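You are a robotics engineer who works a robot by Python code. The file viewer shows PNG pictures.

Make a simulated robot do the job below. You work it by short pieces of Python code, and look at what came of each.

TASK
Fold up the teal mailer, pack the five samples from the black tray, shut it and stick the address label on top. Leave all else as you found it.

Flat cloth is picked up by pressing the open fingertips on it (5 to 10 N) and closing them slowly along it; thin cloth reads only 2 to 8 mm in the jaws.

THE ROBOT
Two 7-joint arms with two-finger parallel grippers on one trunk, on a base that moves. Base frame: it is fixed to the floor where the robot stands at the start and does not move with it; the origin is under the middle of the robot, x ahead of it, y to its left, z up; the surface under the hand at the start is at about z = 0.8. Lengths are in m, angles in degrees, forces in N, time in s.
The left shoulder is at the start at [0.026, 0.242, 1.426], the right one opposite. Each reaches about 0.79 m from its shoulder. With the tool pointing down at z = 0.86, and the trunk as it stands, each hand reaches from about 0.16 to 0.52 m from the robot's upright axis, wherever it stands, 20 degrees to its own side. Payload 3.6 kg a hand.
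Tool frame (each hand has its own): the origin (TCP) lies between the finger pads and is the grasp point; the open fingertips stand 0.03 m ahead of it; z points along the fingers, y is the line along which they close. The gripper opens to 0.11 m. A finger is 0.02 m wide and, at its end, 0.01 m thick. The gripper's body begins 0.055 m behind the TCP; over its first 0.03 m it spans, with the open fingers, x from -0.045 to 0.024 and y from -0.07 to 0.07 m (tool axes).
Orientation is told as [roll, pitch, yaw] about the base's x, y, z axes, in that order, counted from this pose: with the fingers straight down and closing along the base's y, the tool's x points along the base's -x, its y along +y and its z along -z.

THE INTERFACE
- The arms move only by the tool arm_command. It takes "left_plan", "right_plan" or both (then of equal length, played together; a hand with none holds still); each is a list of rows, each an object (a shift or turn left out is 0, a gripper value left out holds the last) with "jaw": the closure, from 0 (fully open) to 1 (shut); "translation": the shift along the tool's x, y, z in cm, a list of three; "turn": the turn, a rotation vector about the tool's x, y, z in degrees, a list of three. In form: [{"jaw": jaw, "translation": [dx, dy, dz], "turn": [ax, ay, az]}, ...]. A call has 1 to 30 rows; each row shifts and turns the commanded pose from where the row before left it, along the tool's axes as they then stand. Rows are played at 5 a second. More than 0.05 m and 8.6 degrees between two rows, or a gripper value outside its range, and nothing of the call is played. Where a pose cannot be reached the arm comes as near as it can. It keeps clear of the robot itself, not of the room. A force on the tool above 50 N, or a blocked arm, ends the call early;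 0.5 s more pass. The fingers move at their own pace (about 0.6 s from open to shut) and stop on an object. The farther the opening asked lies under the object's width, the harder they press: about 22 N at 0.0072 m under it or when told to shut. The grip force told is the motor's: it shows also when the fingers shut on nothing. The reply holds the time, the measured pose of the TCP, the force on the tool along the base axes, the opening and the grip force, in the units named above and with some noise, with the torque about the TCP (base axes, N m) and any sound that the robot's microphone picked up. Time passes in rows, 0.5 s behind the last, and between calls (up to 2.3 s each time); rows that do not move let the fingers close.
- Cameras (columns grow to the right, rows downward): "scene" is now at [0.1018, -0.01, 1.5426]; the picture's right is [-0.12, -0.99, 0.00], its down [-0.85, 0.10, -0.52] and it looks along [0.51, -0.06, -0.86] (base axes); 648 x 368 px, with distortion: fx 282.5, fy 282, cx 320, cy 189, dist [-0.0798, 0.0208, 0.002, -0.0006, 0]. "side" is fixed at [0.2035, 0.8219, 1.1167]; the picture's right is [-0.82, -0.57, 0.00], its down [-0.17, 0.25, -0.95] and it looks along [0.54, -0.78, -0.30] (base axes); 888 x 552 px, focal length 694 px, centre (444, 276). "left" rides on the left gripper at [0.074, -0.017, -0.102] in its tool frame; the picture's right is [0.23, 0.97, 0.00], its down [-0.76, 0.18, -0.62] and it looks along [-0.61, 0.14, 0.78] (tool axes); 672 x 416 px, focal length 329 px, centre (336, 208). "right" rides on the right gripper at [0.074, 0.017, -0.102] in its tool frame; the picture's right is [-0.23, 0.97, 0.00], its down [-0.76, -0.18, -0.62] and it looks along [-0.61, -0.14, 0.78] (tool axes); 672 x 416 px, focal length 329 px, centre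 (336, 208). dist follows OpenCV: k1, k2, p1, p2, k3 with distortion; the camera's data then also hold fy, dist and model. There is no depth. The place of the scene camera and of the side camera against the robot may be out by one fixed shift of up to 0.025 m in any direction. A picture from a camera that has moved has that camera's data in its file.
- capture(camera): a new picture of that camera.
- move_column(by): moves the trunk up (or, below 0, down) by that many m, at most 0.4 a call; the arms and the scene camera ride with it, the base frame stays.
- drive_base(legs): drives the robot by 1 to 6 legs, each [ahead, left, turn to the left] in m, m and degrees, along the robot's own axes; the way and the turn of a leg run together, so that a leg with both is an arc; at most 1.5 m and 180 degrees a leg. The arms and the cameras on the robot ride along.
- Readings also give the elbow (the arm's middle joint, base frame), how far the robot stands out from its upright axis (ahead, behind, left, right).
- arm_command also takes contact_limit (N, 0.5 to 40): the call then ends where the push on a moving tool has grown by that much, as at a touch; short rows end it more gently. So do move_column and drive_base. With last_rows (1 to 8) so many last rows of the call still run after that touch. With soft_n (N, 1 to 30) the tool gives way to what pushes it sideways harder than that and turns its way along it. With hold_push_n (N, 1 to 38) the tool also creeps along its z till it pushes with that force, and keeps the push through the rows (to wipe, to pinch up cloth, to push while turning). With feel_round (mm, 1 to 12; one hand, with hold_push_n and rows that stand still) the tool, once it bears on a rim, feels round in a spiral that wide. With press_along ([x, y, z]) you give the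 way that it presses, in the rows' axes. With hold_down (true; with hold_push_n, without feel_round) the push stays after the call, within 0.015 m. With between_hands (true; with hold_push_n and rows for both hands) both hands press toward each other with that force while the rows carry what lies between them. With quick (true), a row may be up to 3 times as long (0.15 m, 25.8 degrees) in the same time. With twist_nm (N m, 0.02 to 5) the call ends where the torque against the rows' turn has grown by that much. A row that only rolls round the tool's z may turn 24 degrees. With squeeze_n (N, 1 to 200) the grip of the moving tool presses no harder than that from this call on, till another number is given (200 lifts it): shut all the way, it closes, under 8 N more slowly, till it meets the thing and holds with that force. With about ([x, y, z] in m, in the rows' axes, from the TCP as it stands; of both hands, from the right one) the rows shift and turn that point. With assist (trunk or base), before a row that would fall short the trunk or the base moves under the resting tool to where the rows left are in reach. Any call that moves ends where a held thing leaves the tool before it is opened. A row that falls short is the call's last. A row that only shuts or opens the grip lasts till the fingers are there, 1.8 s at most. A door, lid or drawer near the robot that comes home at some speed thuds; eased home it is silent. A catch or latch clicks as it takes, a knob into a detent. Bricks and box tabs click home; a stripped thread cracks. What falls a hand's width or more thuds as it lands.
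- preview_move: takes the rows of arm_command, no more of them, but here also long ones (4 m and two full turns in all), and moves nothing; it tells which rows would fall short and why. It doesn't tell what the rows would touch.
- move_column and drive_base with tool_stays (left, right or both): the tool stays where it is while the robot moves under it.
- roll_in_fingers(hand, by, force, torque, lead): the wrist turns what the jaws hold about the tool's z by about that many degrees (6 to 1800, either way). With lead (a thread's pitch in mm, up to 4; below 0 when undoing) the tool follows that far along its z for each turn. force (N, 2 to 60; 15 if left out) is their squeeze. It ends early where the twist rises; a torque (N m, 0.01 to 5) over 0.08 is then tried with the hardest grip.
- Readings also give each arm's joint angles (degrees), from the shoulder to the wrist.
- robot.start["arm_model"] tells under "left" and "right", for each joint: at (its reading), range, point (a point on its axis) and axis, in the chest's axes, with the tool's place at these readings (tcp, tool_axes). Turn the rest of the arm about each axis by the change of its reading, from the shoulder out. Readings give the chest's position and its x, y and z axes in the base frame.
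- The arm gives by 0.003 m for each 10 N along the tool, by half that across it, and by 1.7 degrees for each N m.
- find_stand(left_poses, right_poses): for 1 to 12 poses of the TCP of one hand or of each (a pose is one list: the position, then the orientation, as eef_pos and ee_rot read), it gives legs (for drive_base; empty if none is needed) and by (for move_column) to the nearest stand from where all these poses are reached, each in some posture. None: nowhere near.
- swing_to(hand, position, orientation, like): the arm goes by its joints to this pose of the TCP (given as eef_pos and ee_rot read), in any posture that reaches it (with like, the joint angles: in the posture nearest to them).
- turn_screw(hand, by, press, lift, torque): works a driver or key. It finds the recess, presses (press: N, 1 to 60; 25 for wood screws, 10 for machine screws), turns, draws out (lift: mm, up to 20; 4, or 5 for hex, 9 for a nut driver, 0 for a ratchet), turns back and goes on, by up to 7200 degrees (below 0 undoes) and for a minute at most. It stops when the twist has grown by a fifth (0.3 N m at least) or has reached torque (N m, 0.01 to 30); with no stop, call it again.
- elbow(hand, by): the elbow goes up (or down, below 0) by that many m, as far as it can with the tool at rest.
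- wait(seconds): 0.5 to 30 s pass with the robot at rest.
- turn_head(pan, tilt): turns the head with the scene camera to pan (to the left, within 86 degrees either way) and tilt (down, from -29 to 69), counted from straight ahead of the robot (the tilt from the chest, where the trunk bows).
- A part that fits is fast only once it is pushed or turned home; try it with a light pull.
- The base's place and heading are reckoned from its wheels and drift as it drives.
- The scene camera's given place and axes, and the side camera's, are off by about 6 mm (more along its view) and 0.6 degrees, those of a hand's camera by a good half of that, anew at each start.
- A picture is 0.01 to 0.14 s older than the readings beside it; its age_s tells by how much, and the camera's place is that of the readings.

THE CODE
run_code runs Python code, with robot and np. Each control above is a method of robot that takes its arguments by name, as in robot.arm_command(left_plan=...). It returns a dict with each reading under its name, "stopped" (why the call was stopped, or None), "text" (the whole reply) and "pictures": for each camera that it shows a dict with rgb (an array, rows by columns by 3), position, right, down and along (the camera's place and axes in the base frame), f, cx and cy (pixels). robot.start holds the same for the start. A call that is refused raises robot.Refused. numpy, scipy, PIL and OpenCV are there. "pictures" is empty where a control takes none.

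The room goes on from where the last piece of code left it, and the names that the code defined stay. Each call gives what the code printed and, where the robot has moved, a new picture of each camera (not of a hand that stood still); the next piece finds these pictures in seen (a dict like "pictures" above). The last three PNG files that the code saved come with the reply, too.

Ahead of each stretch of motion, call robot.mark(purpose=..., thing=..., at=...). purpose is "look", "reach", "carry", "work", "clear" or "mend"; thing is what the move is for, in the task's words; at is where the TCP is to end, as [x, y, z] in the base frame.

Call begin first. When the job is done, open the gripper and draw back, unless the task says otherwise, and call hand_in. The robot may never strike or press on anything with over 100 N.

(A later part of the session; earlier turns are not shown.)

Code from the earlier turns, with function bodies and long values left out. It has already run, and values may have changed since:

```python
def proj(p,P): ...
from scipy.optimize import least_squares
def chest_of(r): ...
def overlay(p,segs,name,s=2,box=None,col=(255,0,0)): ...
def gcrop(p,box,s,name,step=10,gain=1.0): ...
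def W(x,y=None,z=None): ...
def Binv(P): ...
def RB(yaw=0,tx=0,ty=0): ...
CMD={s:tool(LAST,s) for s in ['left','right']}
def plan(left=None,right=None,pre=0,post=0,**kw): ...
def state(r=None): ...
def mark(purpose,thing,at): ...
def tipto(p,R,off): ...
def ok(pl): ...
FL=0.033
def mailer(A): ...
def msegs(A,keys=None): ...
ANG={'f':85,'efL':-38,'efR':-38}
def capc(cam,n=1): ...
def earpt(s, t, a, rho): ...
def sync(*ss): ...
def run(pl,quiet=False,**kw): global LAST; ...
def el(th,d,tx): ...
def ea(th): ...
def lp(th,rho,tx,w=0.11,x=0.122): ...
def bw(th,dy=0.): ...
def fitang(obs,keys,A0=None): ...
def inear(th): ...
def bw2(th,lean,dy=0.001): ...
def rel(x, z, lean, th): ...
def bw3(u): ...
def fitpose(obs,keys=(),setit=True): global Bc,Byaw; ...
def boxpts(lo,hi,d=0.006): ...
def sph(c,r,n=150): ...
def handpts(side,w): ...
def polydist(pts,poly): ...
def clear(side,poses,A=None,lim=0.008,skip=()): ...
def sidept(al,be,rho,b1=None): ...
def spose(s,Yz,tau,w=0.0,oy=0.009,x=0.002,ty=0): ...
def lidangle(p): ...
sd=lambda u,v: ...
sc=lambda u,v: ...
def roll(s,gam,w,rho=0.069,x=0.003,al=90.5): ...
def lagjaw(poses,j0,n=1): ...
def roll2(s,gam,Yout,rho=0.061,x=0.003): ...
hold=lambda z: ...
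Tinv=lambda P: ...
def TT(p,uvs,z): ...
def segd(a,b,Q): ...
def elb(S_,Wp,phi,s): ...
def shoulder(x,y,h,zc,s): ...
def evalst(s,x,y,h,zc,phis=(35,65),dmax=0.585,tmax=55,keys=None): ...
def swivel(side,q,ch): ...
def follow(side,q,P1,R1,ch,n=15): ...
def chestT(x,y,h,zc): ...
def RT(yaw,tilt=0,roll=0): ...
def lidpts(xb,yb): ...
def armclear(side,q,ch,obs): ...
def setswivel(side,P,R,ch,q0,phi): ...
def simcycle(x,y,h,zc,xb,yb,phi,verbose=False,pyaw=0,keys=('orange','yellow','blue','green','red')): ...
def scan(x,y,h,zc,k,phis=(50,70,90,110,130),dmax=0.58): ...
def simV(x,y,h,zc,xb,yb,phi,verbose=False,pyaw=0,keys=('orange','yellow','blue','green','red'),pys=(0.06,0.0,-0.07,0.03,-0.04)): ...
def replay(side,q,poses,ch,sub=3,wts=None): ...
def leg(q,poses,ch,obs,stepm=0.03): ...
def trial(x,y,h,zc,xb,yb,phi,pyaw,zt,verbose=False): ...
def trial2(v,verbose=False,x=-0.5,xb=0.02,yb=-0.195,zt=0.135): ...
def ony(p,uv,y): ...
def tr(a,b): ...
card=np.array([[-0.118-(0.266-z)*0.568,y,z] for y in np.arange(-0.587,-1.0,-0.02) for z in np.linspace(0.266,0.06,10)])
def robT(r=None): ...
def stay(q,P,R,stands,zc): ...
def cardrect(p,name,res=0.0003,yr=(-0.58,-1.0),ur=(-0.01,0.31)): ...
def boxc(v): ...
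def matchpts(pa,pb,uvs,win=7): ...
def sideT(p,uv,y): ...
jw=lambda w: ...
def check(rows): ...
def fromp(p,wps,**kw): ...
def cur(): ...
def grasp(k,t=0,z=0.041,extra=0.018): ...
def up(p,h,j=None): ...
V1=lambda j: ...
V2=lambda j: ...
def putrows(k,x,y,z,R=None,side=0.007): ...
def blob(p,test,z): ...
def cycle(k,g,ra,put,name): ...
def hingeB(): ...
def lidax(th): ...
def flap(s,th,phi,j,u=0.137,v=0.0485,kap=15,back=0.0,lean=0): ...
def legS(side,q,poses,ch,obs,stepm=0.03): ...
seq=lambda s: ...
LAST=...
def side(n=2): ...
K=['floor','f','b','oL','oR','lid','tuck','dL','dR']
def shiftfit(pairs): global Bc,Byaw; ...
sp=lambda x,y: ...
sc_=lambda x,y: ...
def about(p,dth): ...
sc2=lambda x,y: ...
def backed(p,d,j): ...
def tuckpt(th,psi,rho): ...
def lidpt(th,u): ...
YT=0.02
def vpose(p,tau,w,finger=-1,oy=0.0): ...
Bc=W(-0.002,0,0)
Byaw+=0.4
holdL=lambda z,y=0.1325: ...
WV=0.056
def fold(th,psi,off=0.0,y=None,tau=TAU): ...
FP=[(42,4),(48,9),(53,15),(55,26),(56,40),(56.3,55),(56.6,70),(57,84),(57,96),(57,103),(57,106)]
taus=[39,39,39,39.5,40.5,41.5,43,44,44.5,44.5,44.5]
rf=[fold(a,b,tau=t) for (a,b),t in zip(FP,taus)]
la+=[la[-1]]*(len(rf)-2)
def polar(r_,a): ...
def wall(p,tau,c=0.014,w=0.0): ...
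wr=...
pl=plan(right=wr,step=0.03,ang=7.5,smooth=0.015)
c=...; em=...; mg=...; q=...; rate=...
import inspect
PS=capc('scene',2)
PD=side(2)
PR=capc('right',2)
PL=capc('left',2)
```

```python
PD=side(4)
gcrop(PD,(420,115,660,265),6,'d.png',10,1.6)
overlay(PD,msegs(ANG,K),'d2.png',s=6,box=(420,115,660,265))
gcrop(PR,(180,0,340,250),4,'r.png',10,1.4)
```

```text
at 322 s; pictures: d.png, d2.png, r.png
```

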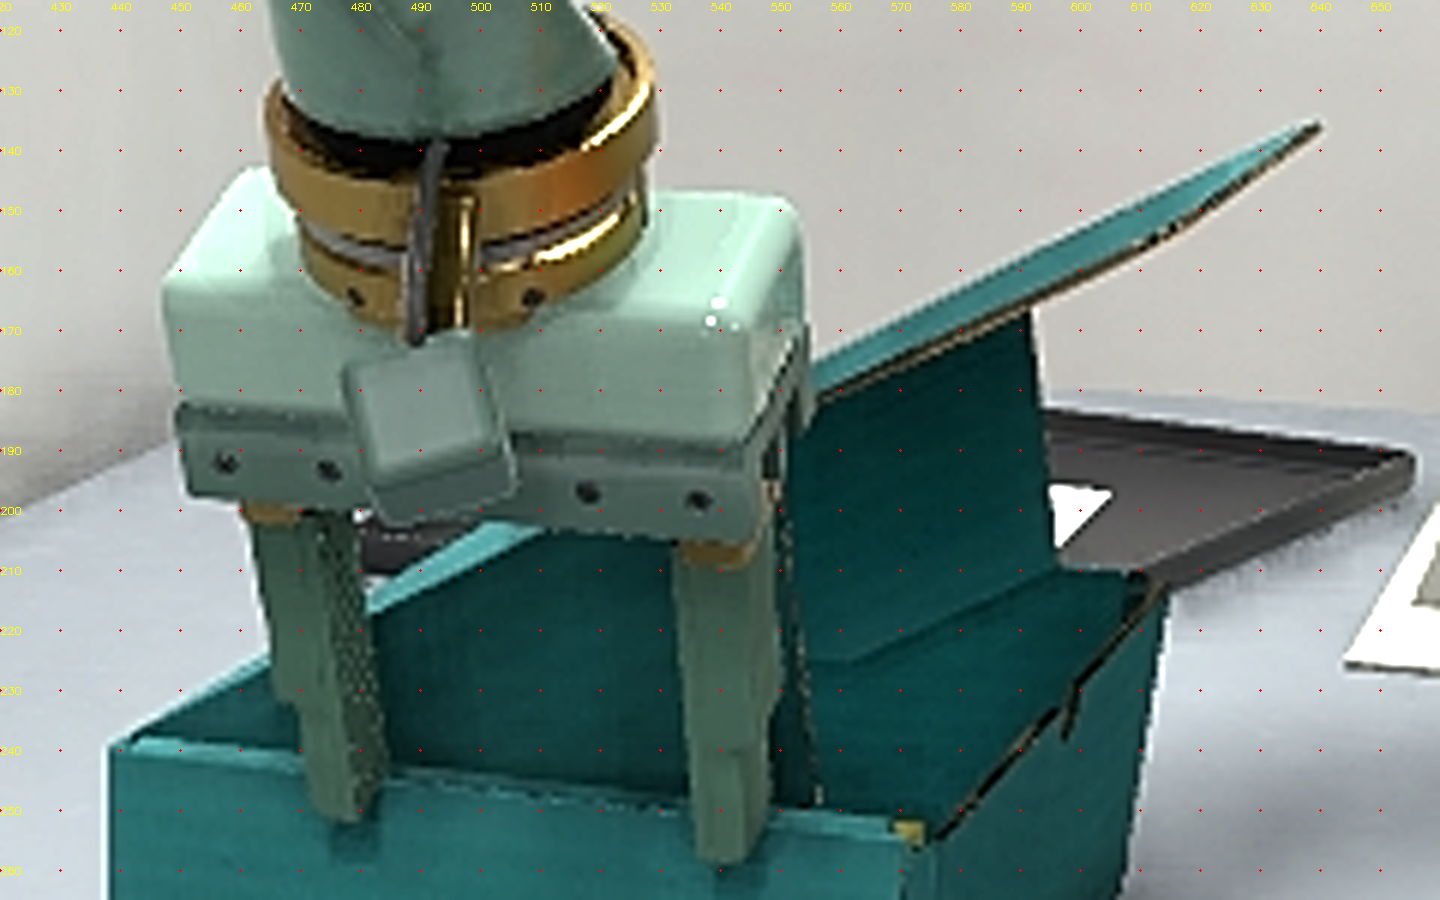

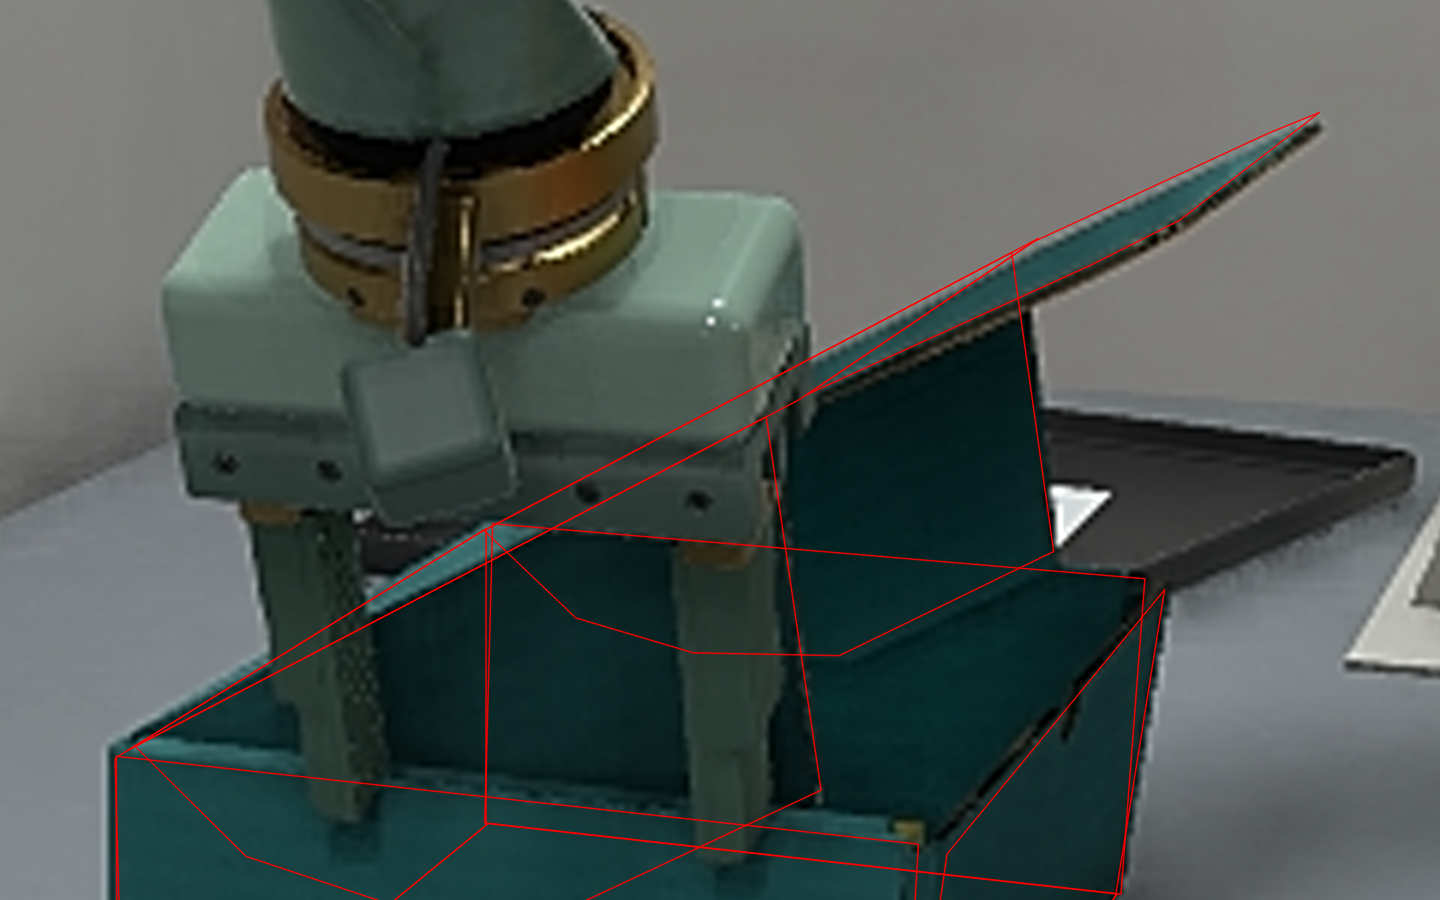

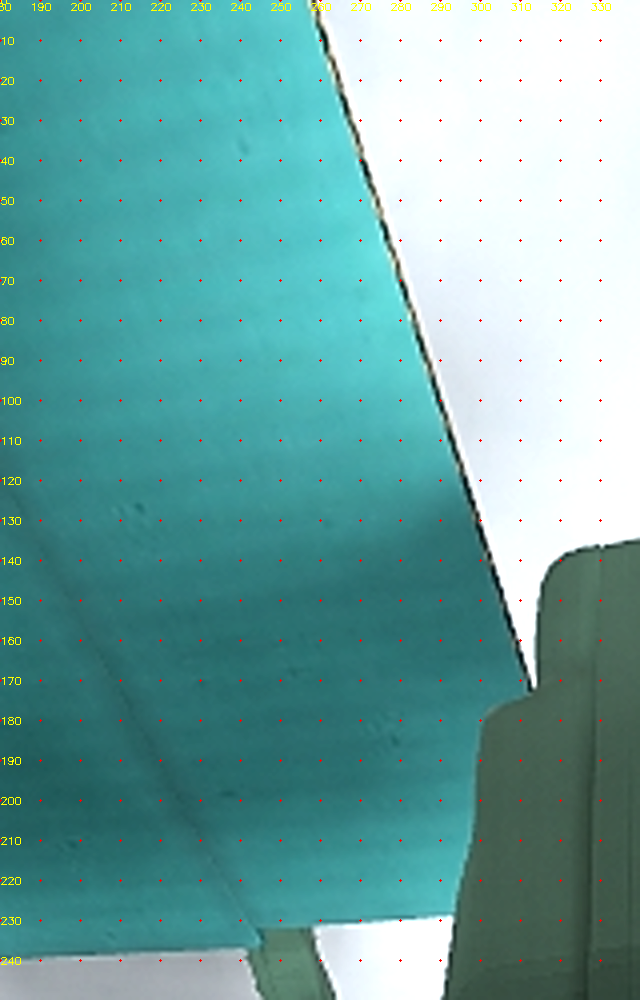

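```python
def linedist(p,a,b,uv):
    q=proj(p,np.array([a,b])); d=q[1]-q[0]; d/=np.linalg.norm(d); e=np.array(uv)-q[0]; return d[0]*e[1]-d[1]*e[0]
def fitline(obs,x0):
    s=least_squares(lambda x:[linedist(p,W(x[0],-0.05,x[1]),W(x[0],0.08,x[1]),uv) for p,uv in obs],x0,x_scale=.001); return s.x,np.round(s.fun,1)
tip,res=fitline([(PR,(260,4)),(PR,(283,80)),(PR,(311.5,168)),(PD,(639.5,135.7)),(PD,(620,150.3))],[-0.125,0.2]); print(tip,res)
h=hingeB(); d=np.array([tip[0],0,tip[1]])-h; print(np.linalg.norm(d),np.degrees(np.arctan2(-d[0],d[2])))
kn,res=fitline([(PR,(184,126)),(PR,(245,230.5)),(PD,(598,156.5))],[-0.06,0.165]); print(kn,res)
d=np.array([kn[0],0,kn[1]])-h; print(np.linalg.norm(d),np.degrees(np.arctan2(-d[0],d[2])))
print(tuckpt(60,3,0.076),tuckpt(60,3,0))
```

```text
[-0.1261  0.2045] [-1.3  0.6  1.1 -0.3  0.3]
0.24481168031219497 60.32899538317039
[-0.0594  0.1623] [ 0.8 -1.  -0. ]
0.16602188367140314 61.58320204569653
[-0.1236  0.      0.2017] [-0.0559  0.      0.1672]
at 322 s; pictures: none, as the robot has not moved
```

```python
ANG['lid']=60+(90-ANG['b']); ANG['tuck']=0
overlay(PL,msegs(ANG,['lid','tuck','dL']),'l.png',s=2)
gcrop(PD,(545,125,650,190),12,'d.png',5,1.6)
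gcrop(PR,(0,0,340,260),4,'r.png',20,1.6)
```

```text
at 322 s; pictures: l.png, d.png, r.png
```

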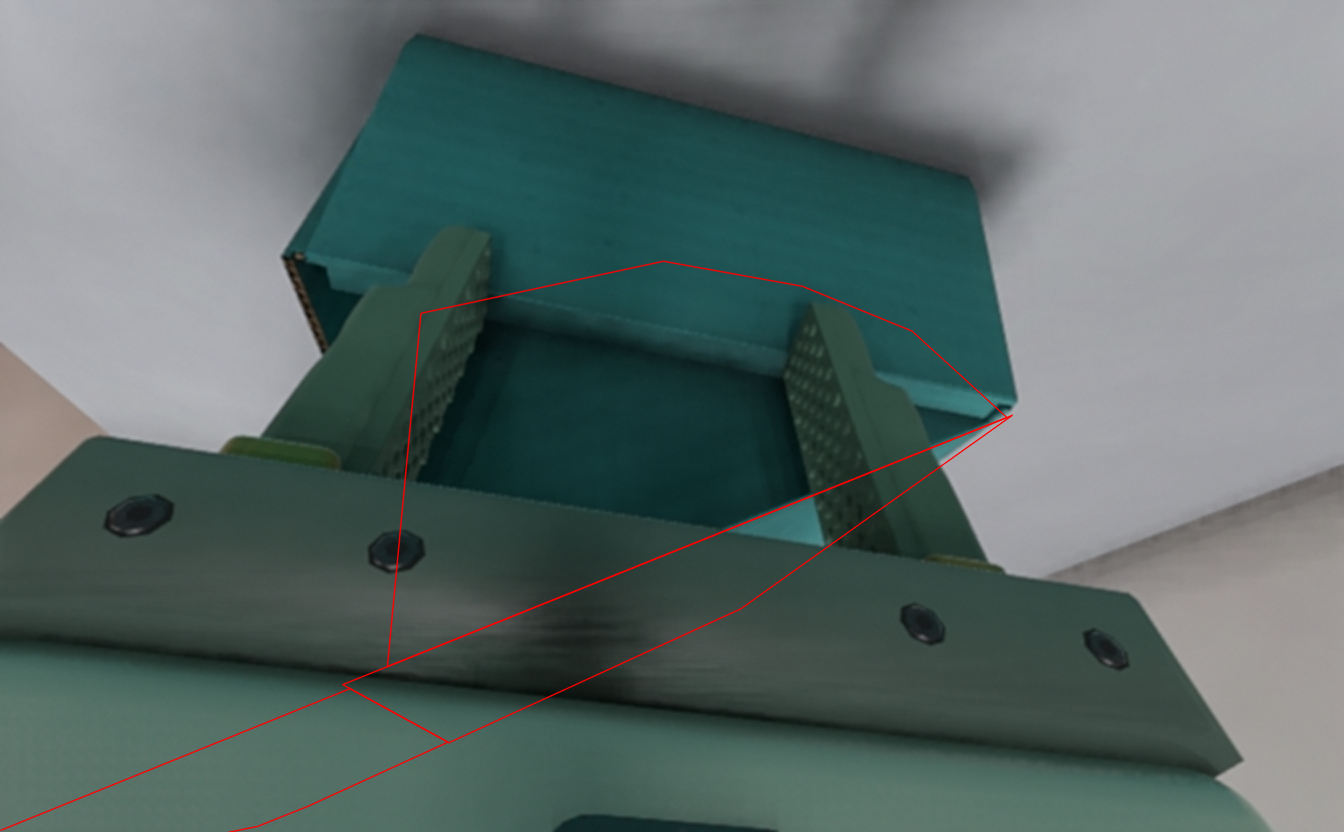

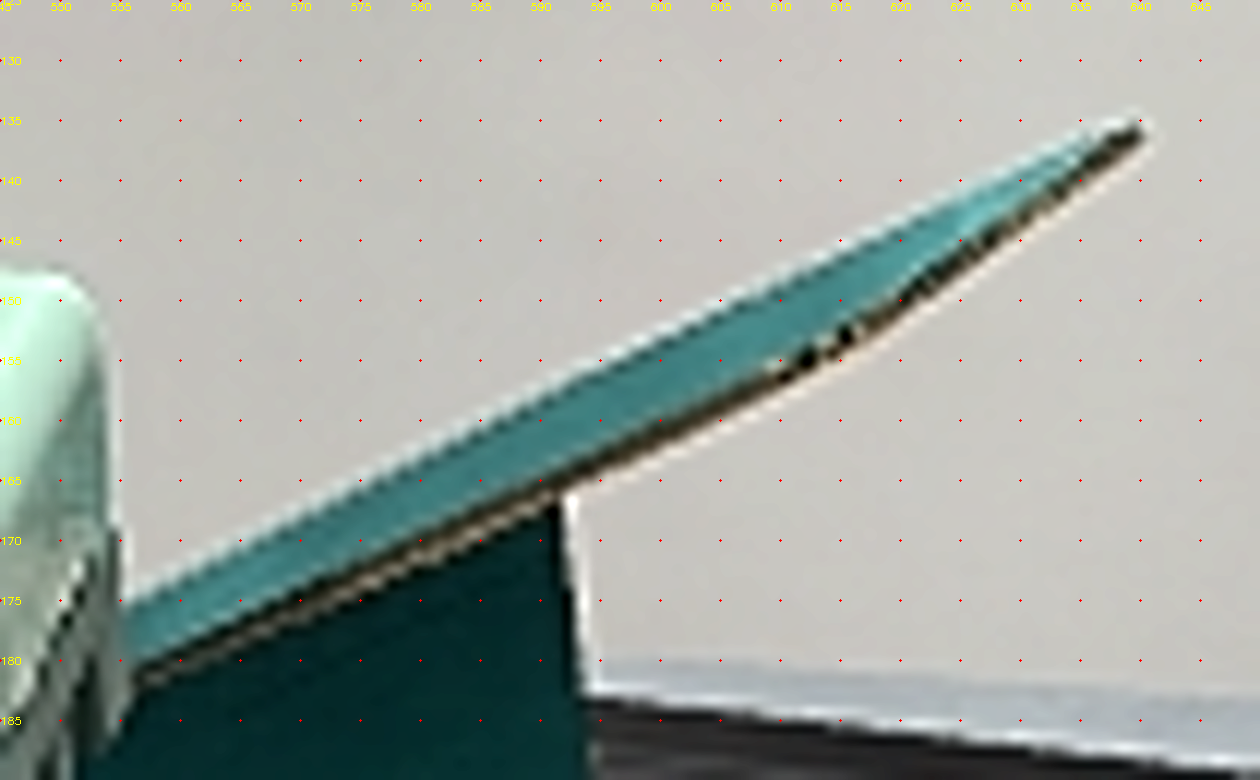

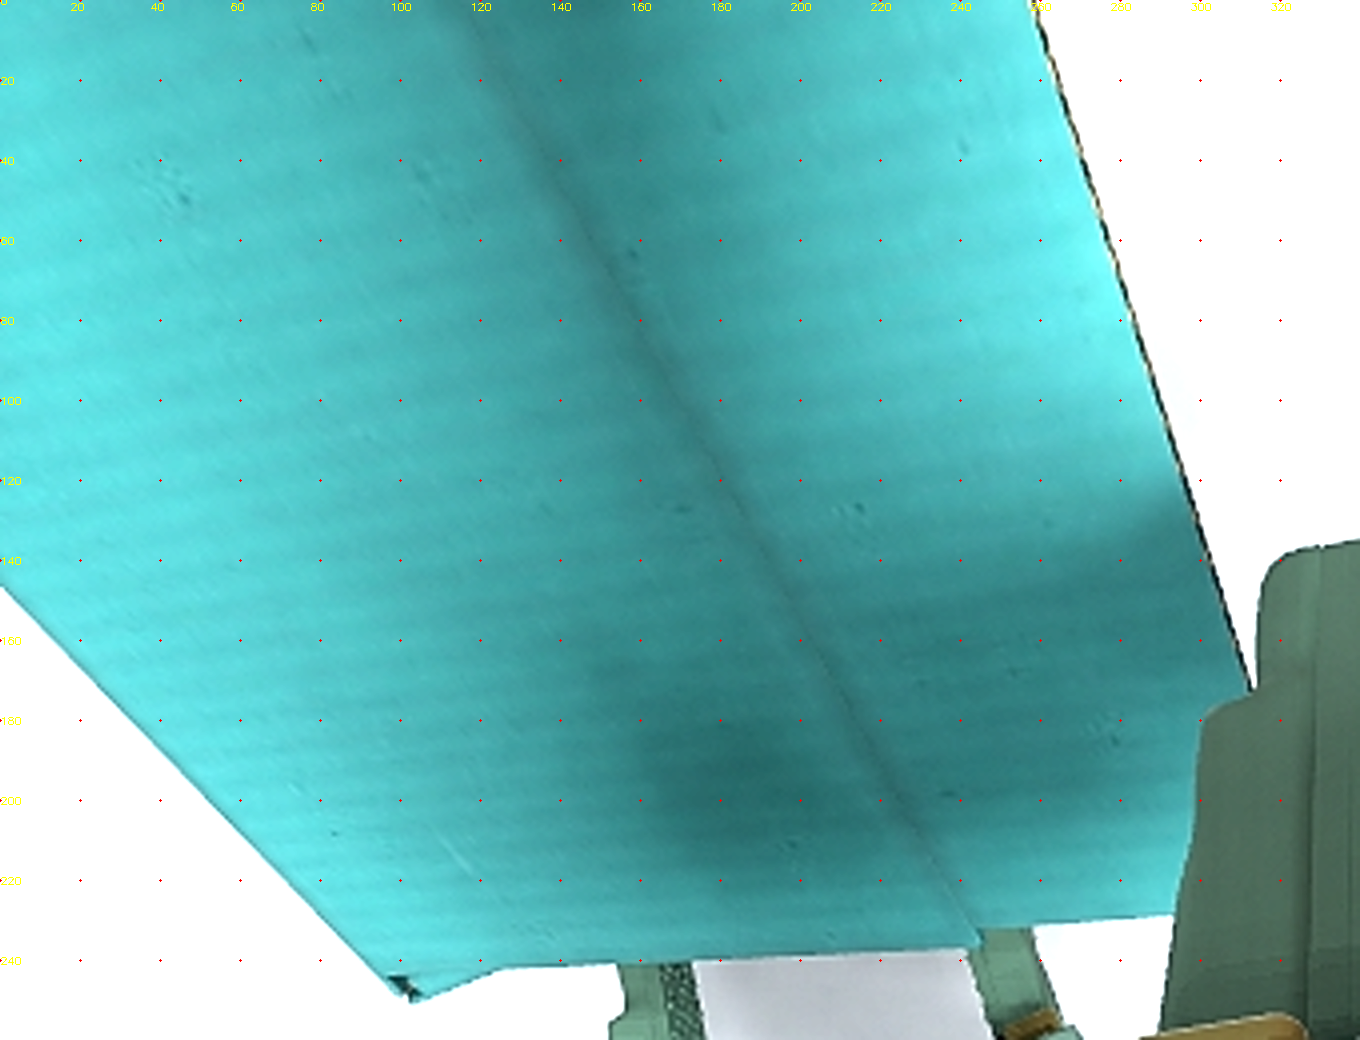

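```python
def tipP(th,psi,L1=0.1665,L2=0.078):
    t=np.radians(th+psi); return hingeB()+L1*lidax(th)[0]+L2*np.array([-np.sin(t),0,np.cos(t)])
def rl(p): d=p-hingeB(); return round(np.linalg.norm(d),4),round(np.degrees(np.arctan2(-d[0],d[2])),1)
cc=0.013
A0=[wall(polar(0.262,58.5),-28,cc),wall(polar(0.2485,60.2),-30,cc)]
S1=[wall(polar(0.2425,61.2),-30,cc),wall(polar(0.237,65),-27,cc),wall(tipP(56.5,45),-20,cc),wall(tipP(56.5,58),-16,cc)]
S2=[wall(tipP(56.5,72),-11,cc),wall(tipP(56.5,85),-5,cc)]
for a in [(56.5,45),(56.5,58),(56.5,72),(56.5,85),(56.5,103),(69,101)]: print(a,np.round(tipP(*a),4),rl(tipP(*a)))
AA=lambda th,psi:dict(ANG,lid=th+90-ANG['b'],tuck=psi)
clear('right',A0+S1+S2,[AA(60,0)]*3+[AA(57,28),AA(56.5,45),AA(56.5,58),AA(56.5,72),AA(56.5,85)],lim=0.015)
pl=plan(right=A0+S1+S2,step=0.02,smooth=0.005); ok(pl)
q=np.array(LAST['right_joint angles']); ch=chestT(LAST) if 'r' in inspect.signature(chestT).parameters else None
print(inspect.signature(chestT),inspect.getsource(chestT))
# hand-hand distance
def hh(pr,plf):
    a=np.vstack([v@pr[1].T+pr[0] for v in handpts('right',0.11*(1-pr[2])).values()]); b=np.vstack([v@plf[1].T+plf[0] for v in handpts('left',0.11*(1-plf[2])).values()])
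    from scipy.spatial import cKDTree
    return round(cKDTree(a).query(b)[0].min(),3)
print([hh(p,holdL(0.079,0.1304)) for p in A0+S1+S2])
print(Binv(CMD['left'][0]),Binv(holdL(0.073,0.1304)[0]))
```

```text
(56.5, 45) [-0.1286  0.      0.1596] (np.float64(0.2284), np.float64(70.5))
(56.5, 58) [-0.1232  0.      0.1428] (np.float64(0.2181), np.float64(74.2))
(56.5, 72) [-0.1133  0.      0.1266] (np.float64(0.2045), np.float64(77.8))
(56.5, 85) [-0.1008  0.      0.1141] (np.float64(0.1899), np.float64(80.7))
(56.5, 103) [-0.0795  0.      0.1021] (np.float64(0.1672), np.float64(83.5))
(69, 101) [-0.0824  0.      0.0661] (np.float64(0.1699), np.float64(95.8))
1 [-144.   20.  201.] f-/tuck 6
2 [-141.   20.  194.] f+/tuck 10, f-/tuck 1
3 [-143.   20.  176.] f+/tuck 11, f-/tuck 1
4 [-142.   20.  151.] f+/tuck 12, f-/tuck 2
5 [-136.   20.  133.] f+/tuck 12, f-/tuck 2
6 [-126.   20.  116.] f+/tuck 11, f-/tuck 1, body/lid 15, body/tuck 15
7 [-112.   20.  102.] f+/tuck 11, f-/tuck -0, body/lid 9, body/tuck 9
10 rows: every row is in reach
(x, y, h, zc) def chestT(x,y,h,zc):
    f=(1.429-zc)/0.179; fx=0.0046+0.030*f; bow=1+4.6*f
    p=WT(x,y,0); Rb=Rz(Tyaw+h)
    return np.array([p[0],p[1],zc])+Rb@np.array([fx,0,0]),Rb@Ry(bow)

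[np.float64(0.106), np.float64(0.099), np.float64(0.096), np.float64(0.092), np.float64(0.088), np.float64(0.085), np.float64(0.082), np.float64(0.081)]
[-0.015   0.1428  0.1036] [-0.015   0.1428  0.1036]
at 322 s; pictures: scene, side
```

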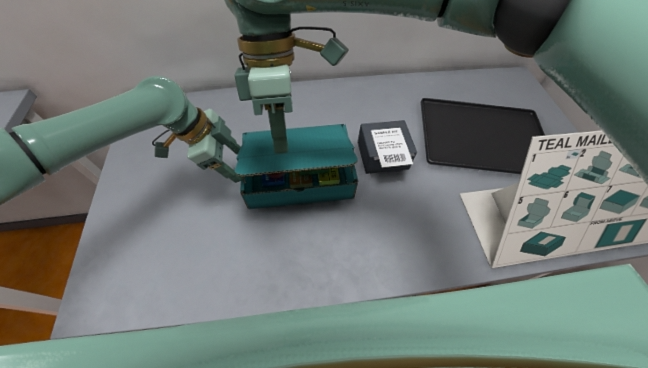

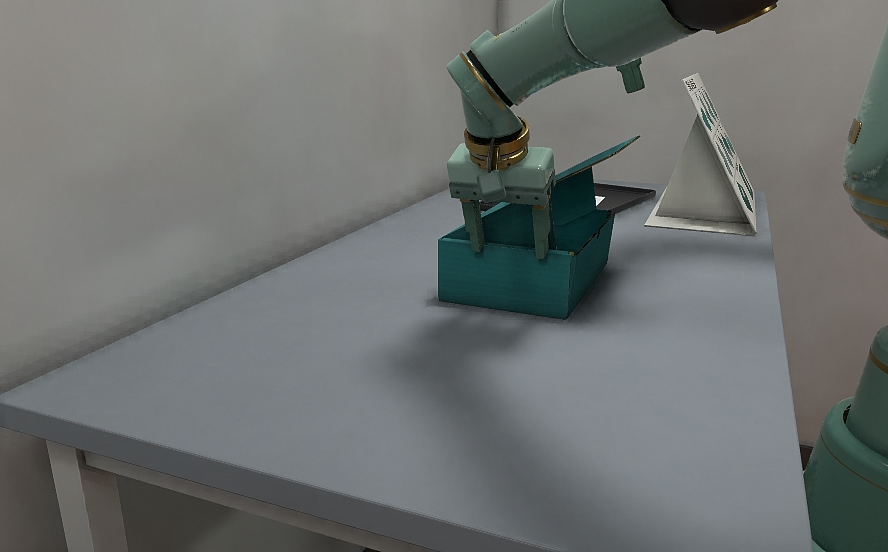

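```python
YT=0.04
A0=[wall(polar(0.264,58),-28,cc),wall(polar(0.2485,60.2),-30,cc)]
S1=[wall(polar(0.2425,61.2),-30,cc),wall(polar(0.237,65),-27,cc),wall(tipP(56.5,45),-20,cc),wall(tipP(56.5,58),-16,cc)]
print([hh(p,holdL(0.079,0.1304)) for p in A0+S1])
if ok(plan(right=A0+S1,step=0.02,smooth=0.005)):
    mark('reach','tuck of the mailer lid',A0[-1][0])
    run(plan(left=[holdL(0.071,0.1304)],right=A0,step=0.025,smooth=0.008))
    mark('work','tuck of the mailer lid',S1[-1][0])
    run(plan(right=S1,step=0.008,smooth=0.004),contact_limit=16)
```

```text
[np.float64(0.09), np.float64(0.08), np.float64(0.077), np.float64(0.074), np.float64(0.07), np.float64(0.066)]
9 rows: every row is in reach
t 324.3 stopped: None chest [0.12, -0.1129, 1.3019]
 left  B=[-14.2 144.5 111.3] rpy=[ -0.2 -22.5 -89.7] F=[ 0.8  2.9 22. ] M=[-0.3   0.26 -0.03] w=0.0695 g=0.0 err=[0.8 1.7 9.7] q=[ 65  33 -84  75 107 -71 -34]
 right B=[-124.4   39.9  230.5] rpy=[30.2 -0.3 90. ] F=[-0.2  0.6 -0.3] M=[ 0.04 -0.02  0.01] w=0.0001 g=17.1 err=[ 3.3 -0.1  1.4] q=[  83   -1  -94   64  148 -115   13]
  > left joints allow a turn about the tool's z of: [140.0, -240.0]
  > right joints allow a turn about the tool's z of: [170.0, -220.0]
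t 327.2 stopped: stopped in row 8 (right hand): the force on the tool changed by as much as was asked; the commanded pose now lies on the row's line, as far along as the tool got chest [0.1229, -0.1149, 1.3012]
 left  B=[-10.5 145.3 113. ] rpy=[ -0.1 -22.6 -89.5] F=[ 0.7 -1.2  0.8] M=[ 0.01  0.02 -0.01] w=0.0691 g=0.0 err=[ 4.5  2.5 11.4] q=[ 65  33 -84  75 107 -71 -34]
 right B=[-131.8   41.6  183.8] rpy=[20.7  0.  90.3] F=[-0.3  1.2  0.5] M=[-0.02 -0.01 -0.04] w=0.0001 g=16.8 err=[-4.5  1.6 19. ] q=[  78    1  -96   72  130 -105   14]
  > right joints allow a turn about the tool's z of: [190.0, -210.0]
  > stopped in row 8 (right hand): the force on the tool changed by as much as was asked; the commanded pose now lies on the row's line, as far along as the tool got
at 327 s; pictures: scene, right, side
```

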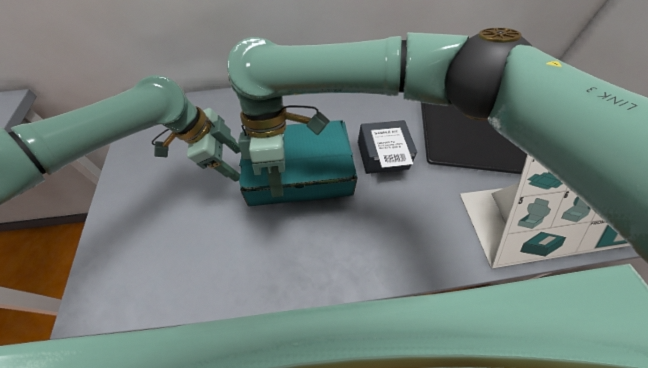

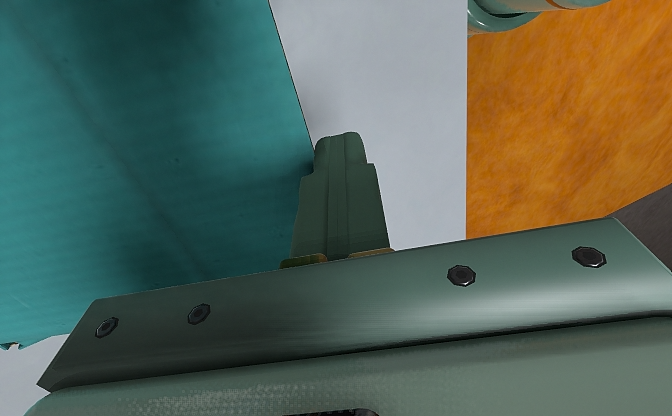

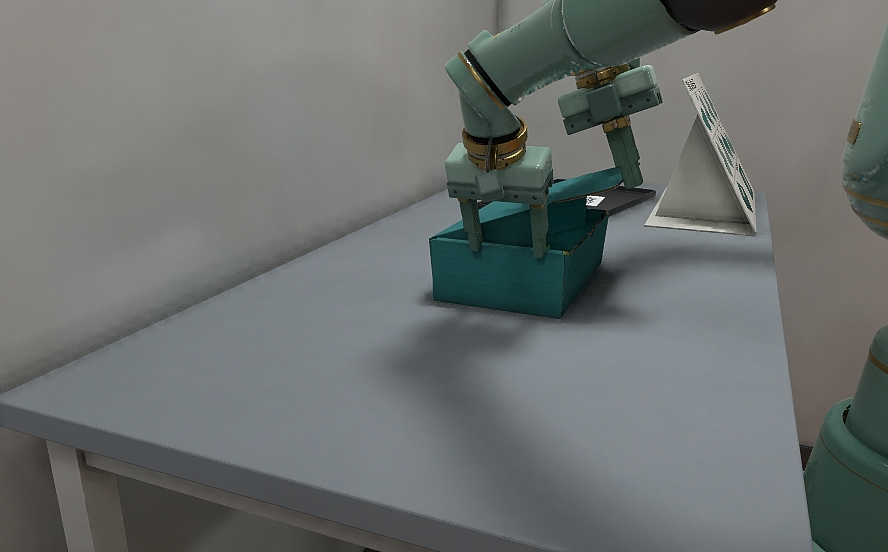

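```python
PS=capc('scene',2); PD=side(4); PR=capc('right',2); PL=capc('left',2)
ANG['lid']=69+(90-ANG['b']); ANG['tuck']=0
gcrop(PD,(415,150,655,330),6,'d.png',10,1.6)
gcrop(PL,(120,0,560,230),3,'l.png',20,1.6)
gcrop(PS,(225,105,375,220),8,'s.png',10,1.6)
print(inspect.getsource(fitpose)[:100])
for k in ['floor','f','b','oL','oR']: print(k,np.round(mailer(ANG)[k],4).tolist())
```

```text
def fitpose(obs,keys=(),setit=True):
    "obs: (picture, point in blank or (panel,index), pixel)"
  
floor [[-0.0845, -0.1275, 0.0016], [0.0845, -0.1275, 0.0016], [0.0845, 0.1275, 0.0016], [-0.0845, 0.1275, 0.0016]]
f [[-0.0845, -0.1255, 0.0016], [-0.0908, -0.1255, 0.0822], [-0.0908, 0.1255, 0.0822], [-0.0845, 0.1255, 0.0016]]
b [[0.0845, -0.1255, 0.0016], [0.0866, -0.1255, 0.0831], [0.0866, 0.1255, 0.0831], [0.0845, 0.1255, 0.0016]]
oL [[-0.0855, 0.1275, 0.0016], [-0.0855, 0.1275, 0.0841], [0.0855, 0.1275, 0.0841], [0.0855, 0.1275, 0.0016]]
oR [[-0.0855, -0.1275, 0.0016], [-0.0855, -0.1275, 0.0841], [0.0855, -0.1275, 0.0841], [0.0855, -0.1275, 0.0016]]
at 327 s; pictures: d.png, l.png, s.png
```

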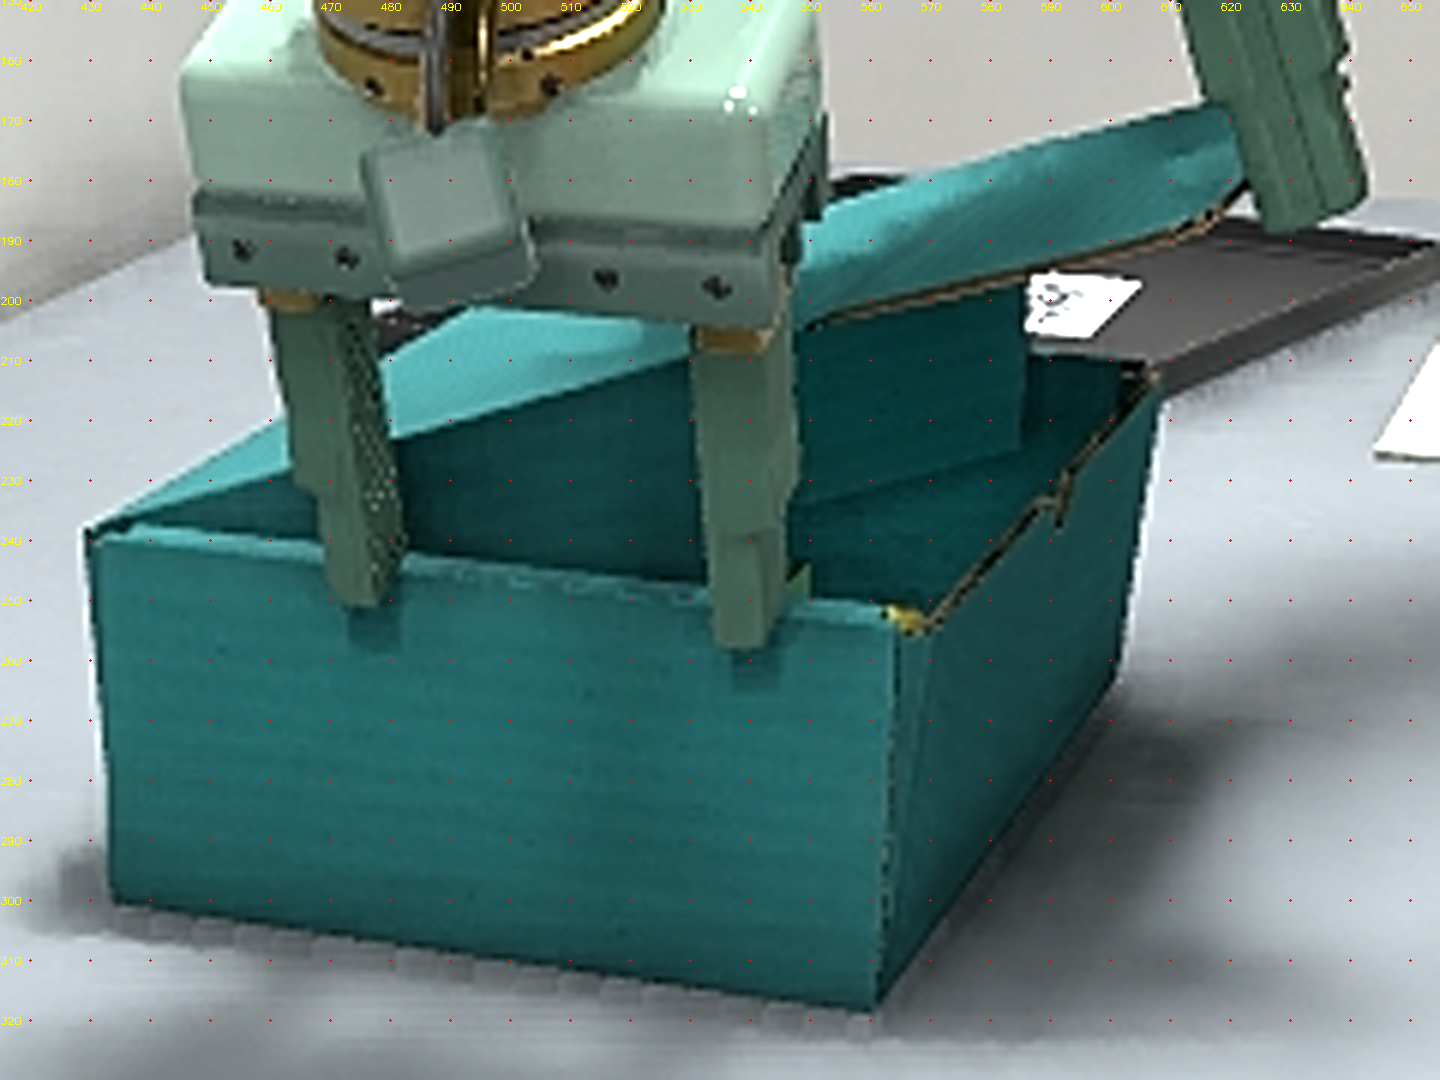

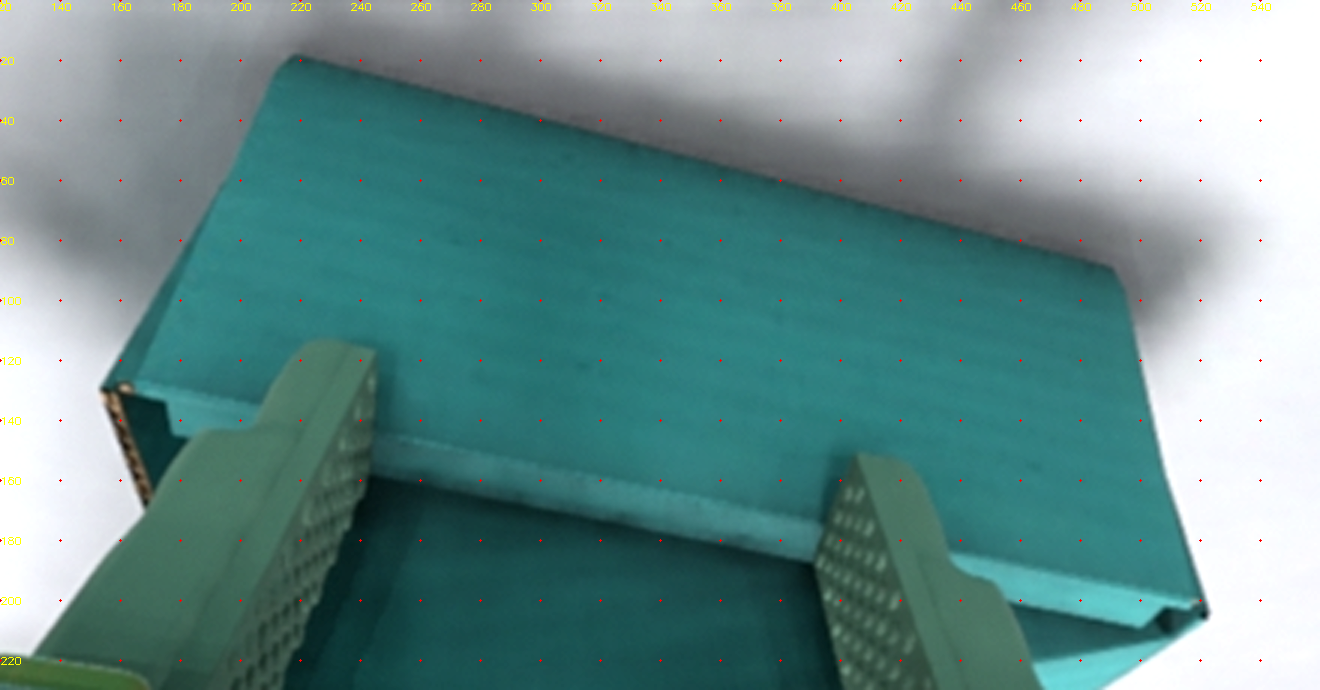

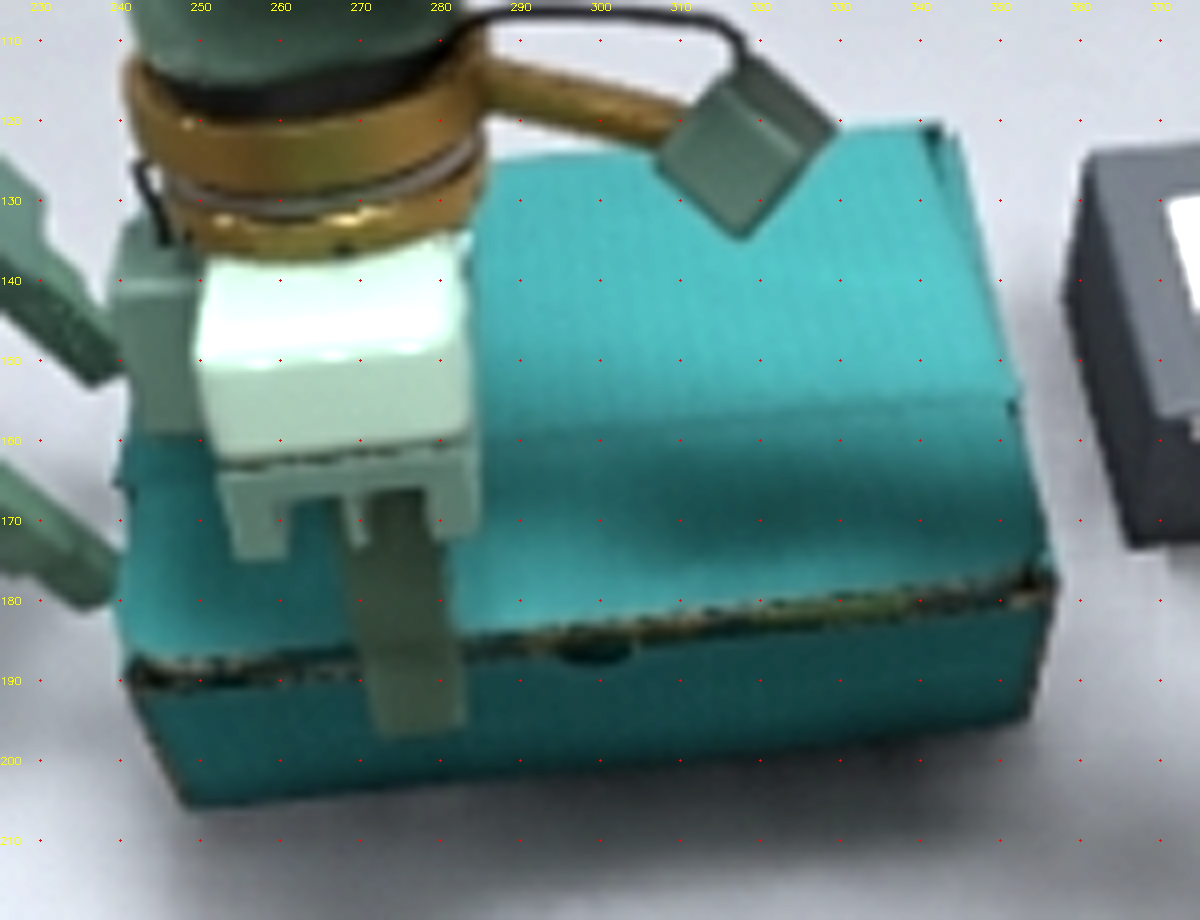

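```python
old=(Bc.copy(),Byaw)
obs=[(PD,(0.0855,0.128,0.001),(433.3,300.3)),(PD,(-0.0855,0.128,0.001),(561,318)),(PD,(-0.0855,-0.128,0.001),(601.5,262.5)),
     (PD,('f',1),(608,212.5)),(PD,('f',2),(570,255)),(PD,('b',2),(429.5,238.5)),
     (PL,(-0.0855,0.128,0.001),(215,18.5)),(PL,(0.0855,0.128,0.001),(492,89)),(PL,('f',2),(155,130)),(PL,('b',2),(522,204)),
     (PS,(-0.0855,0.128,0.001),(248,205.7)),(PS,(-0.0855,-0.128,0.001),(353.5,194.5)),(PS,('f',1),(356.5,177.5)),(PS,('b',1),(343,120.5))]
fitpose(obs,('f','b'))
state()
overlay(PD,msegs(ANG,K),'d.png',s=6,box=(415,150,655,330))
overlay(PR,msegs(ANG,['lid','tuck']),'r.png',s=2)
gcrop(PR,(0,0,340,360),3,'r2.png',20,1.6)
```

```text
pose [ 0.6148 -0.0139 11.9093] shift [ 0.0073 -0.0022] {'f': np.float64(85.3), 'b': np.float64(85.2)} [ 1.5  0.9  2.8  1.5 -0.1  0.3  0.7 -0.5  2.7  0.7  1.6  1.4  1.9  0.9  0.3 -0.1  2.  -1.4  0.8 -1.2  1.8  1.3  0.3  0.9  0.3  2.4 -0.  -0.3]
t 327.2 stopped: stopped in row 8 (right hand): the force on the tool changed by as much as was asked; the commanded pose now lies on the row's line, as far along as the tool got chest [0.1229, -0.1149, 1.3012]
 left  B=[-16.8 147.6 113. ] rpy=[ -0.1 -22.6 -89.9] F=[ 0.7 -1.2  0.8] M=[ 0.01  0.02 -0.01] w=0.0691 g=0.0 err=[ 4.5  2.5 11.4] q=[ 65  33 -84  75 107 -71 -34]
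 right B=[-138.8   44.7  183.8] rpy=[20.7  0.  89.9] F=[-0.3  1.2  0.5] M=[-0.02 -0.01 -0.04] w=0.0001 g=16.8 err=[0. 0. 0.] q=[  78    1  -96   72  130 -105   14]
  > right joints allow a turn about the tool's z of: [190.0, -210.0]
  > stopped in row 8 (right hand): the force on the tool changed by as much as was asked; the commanded pose now lies on the row's line, as far along as the tool got
at 327 s; pictures: d.png, r.png, r2.png
```

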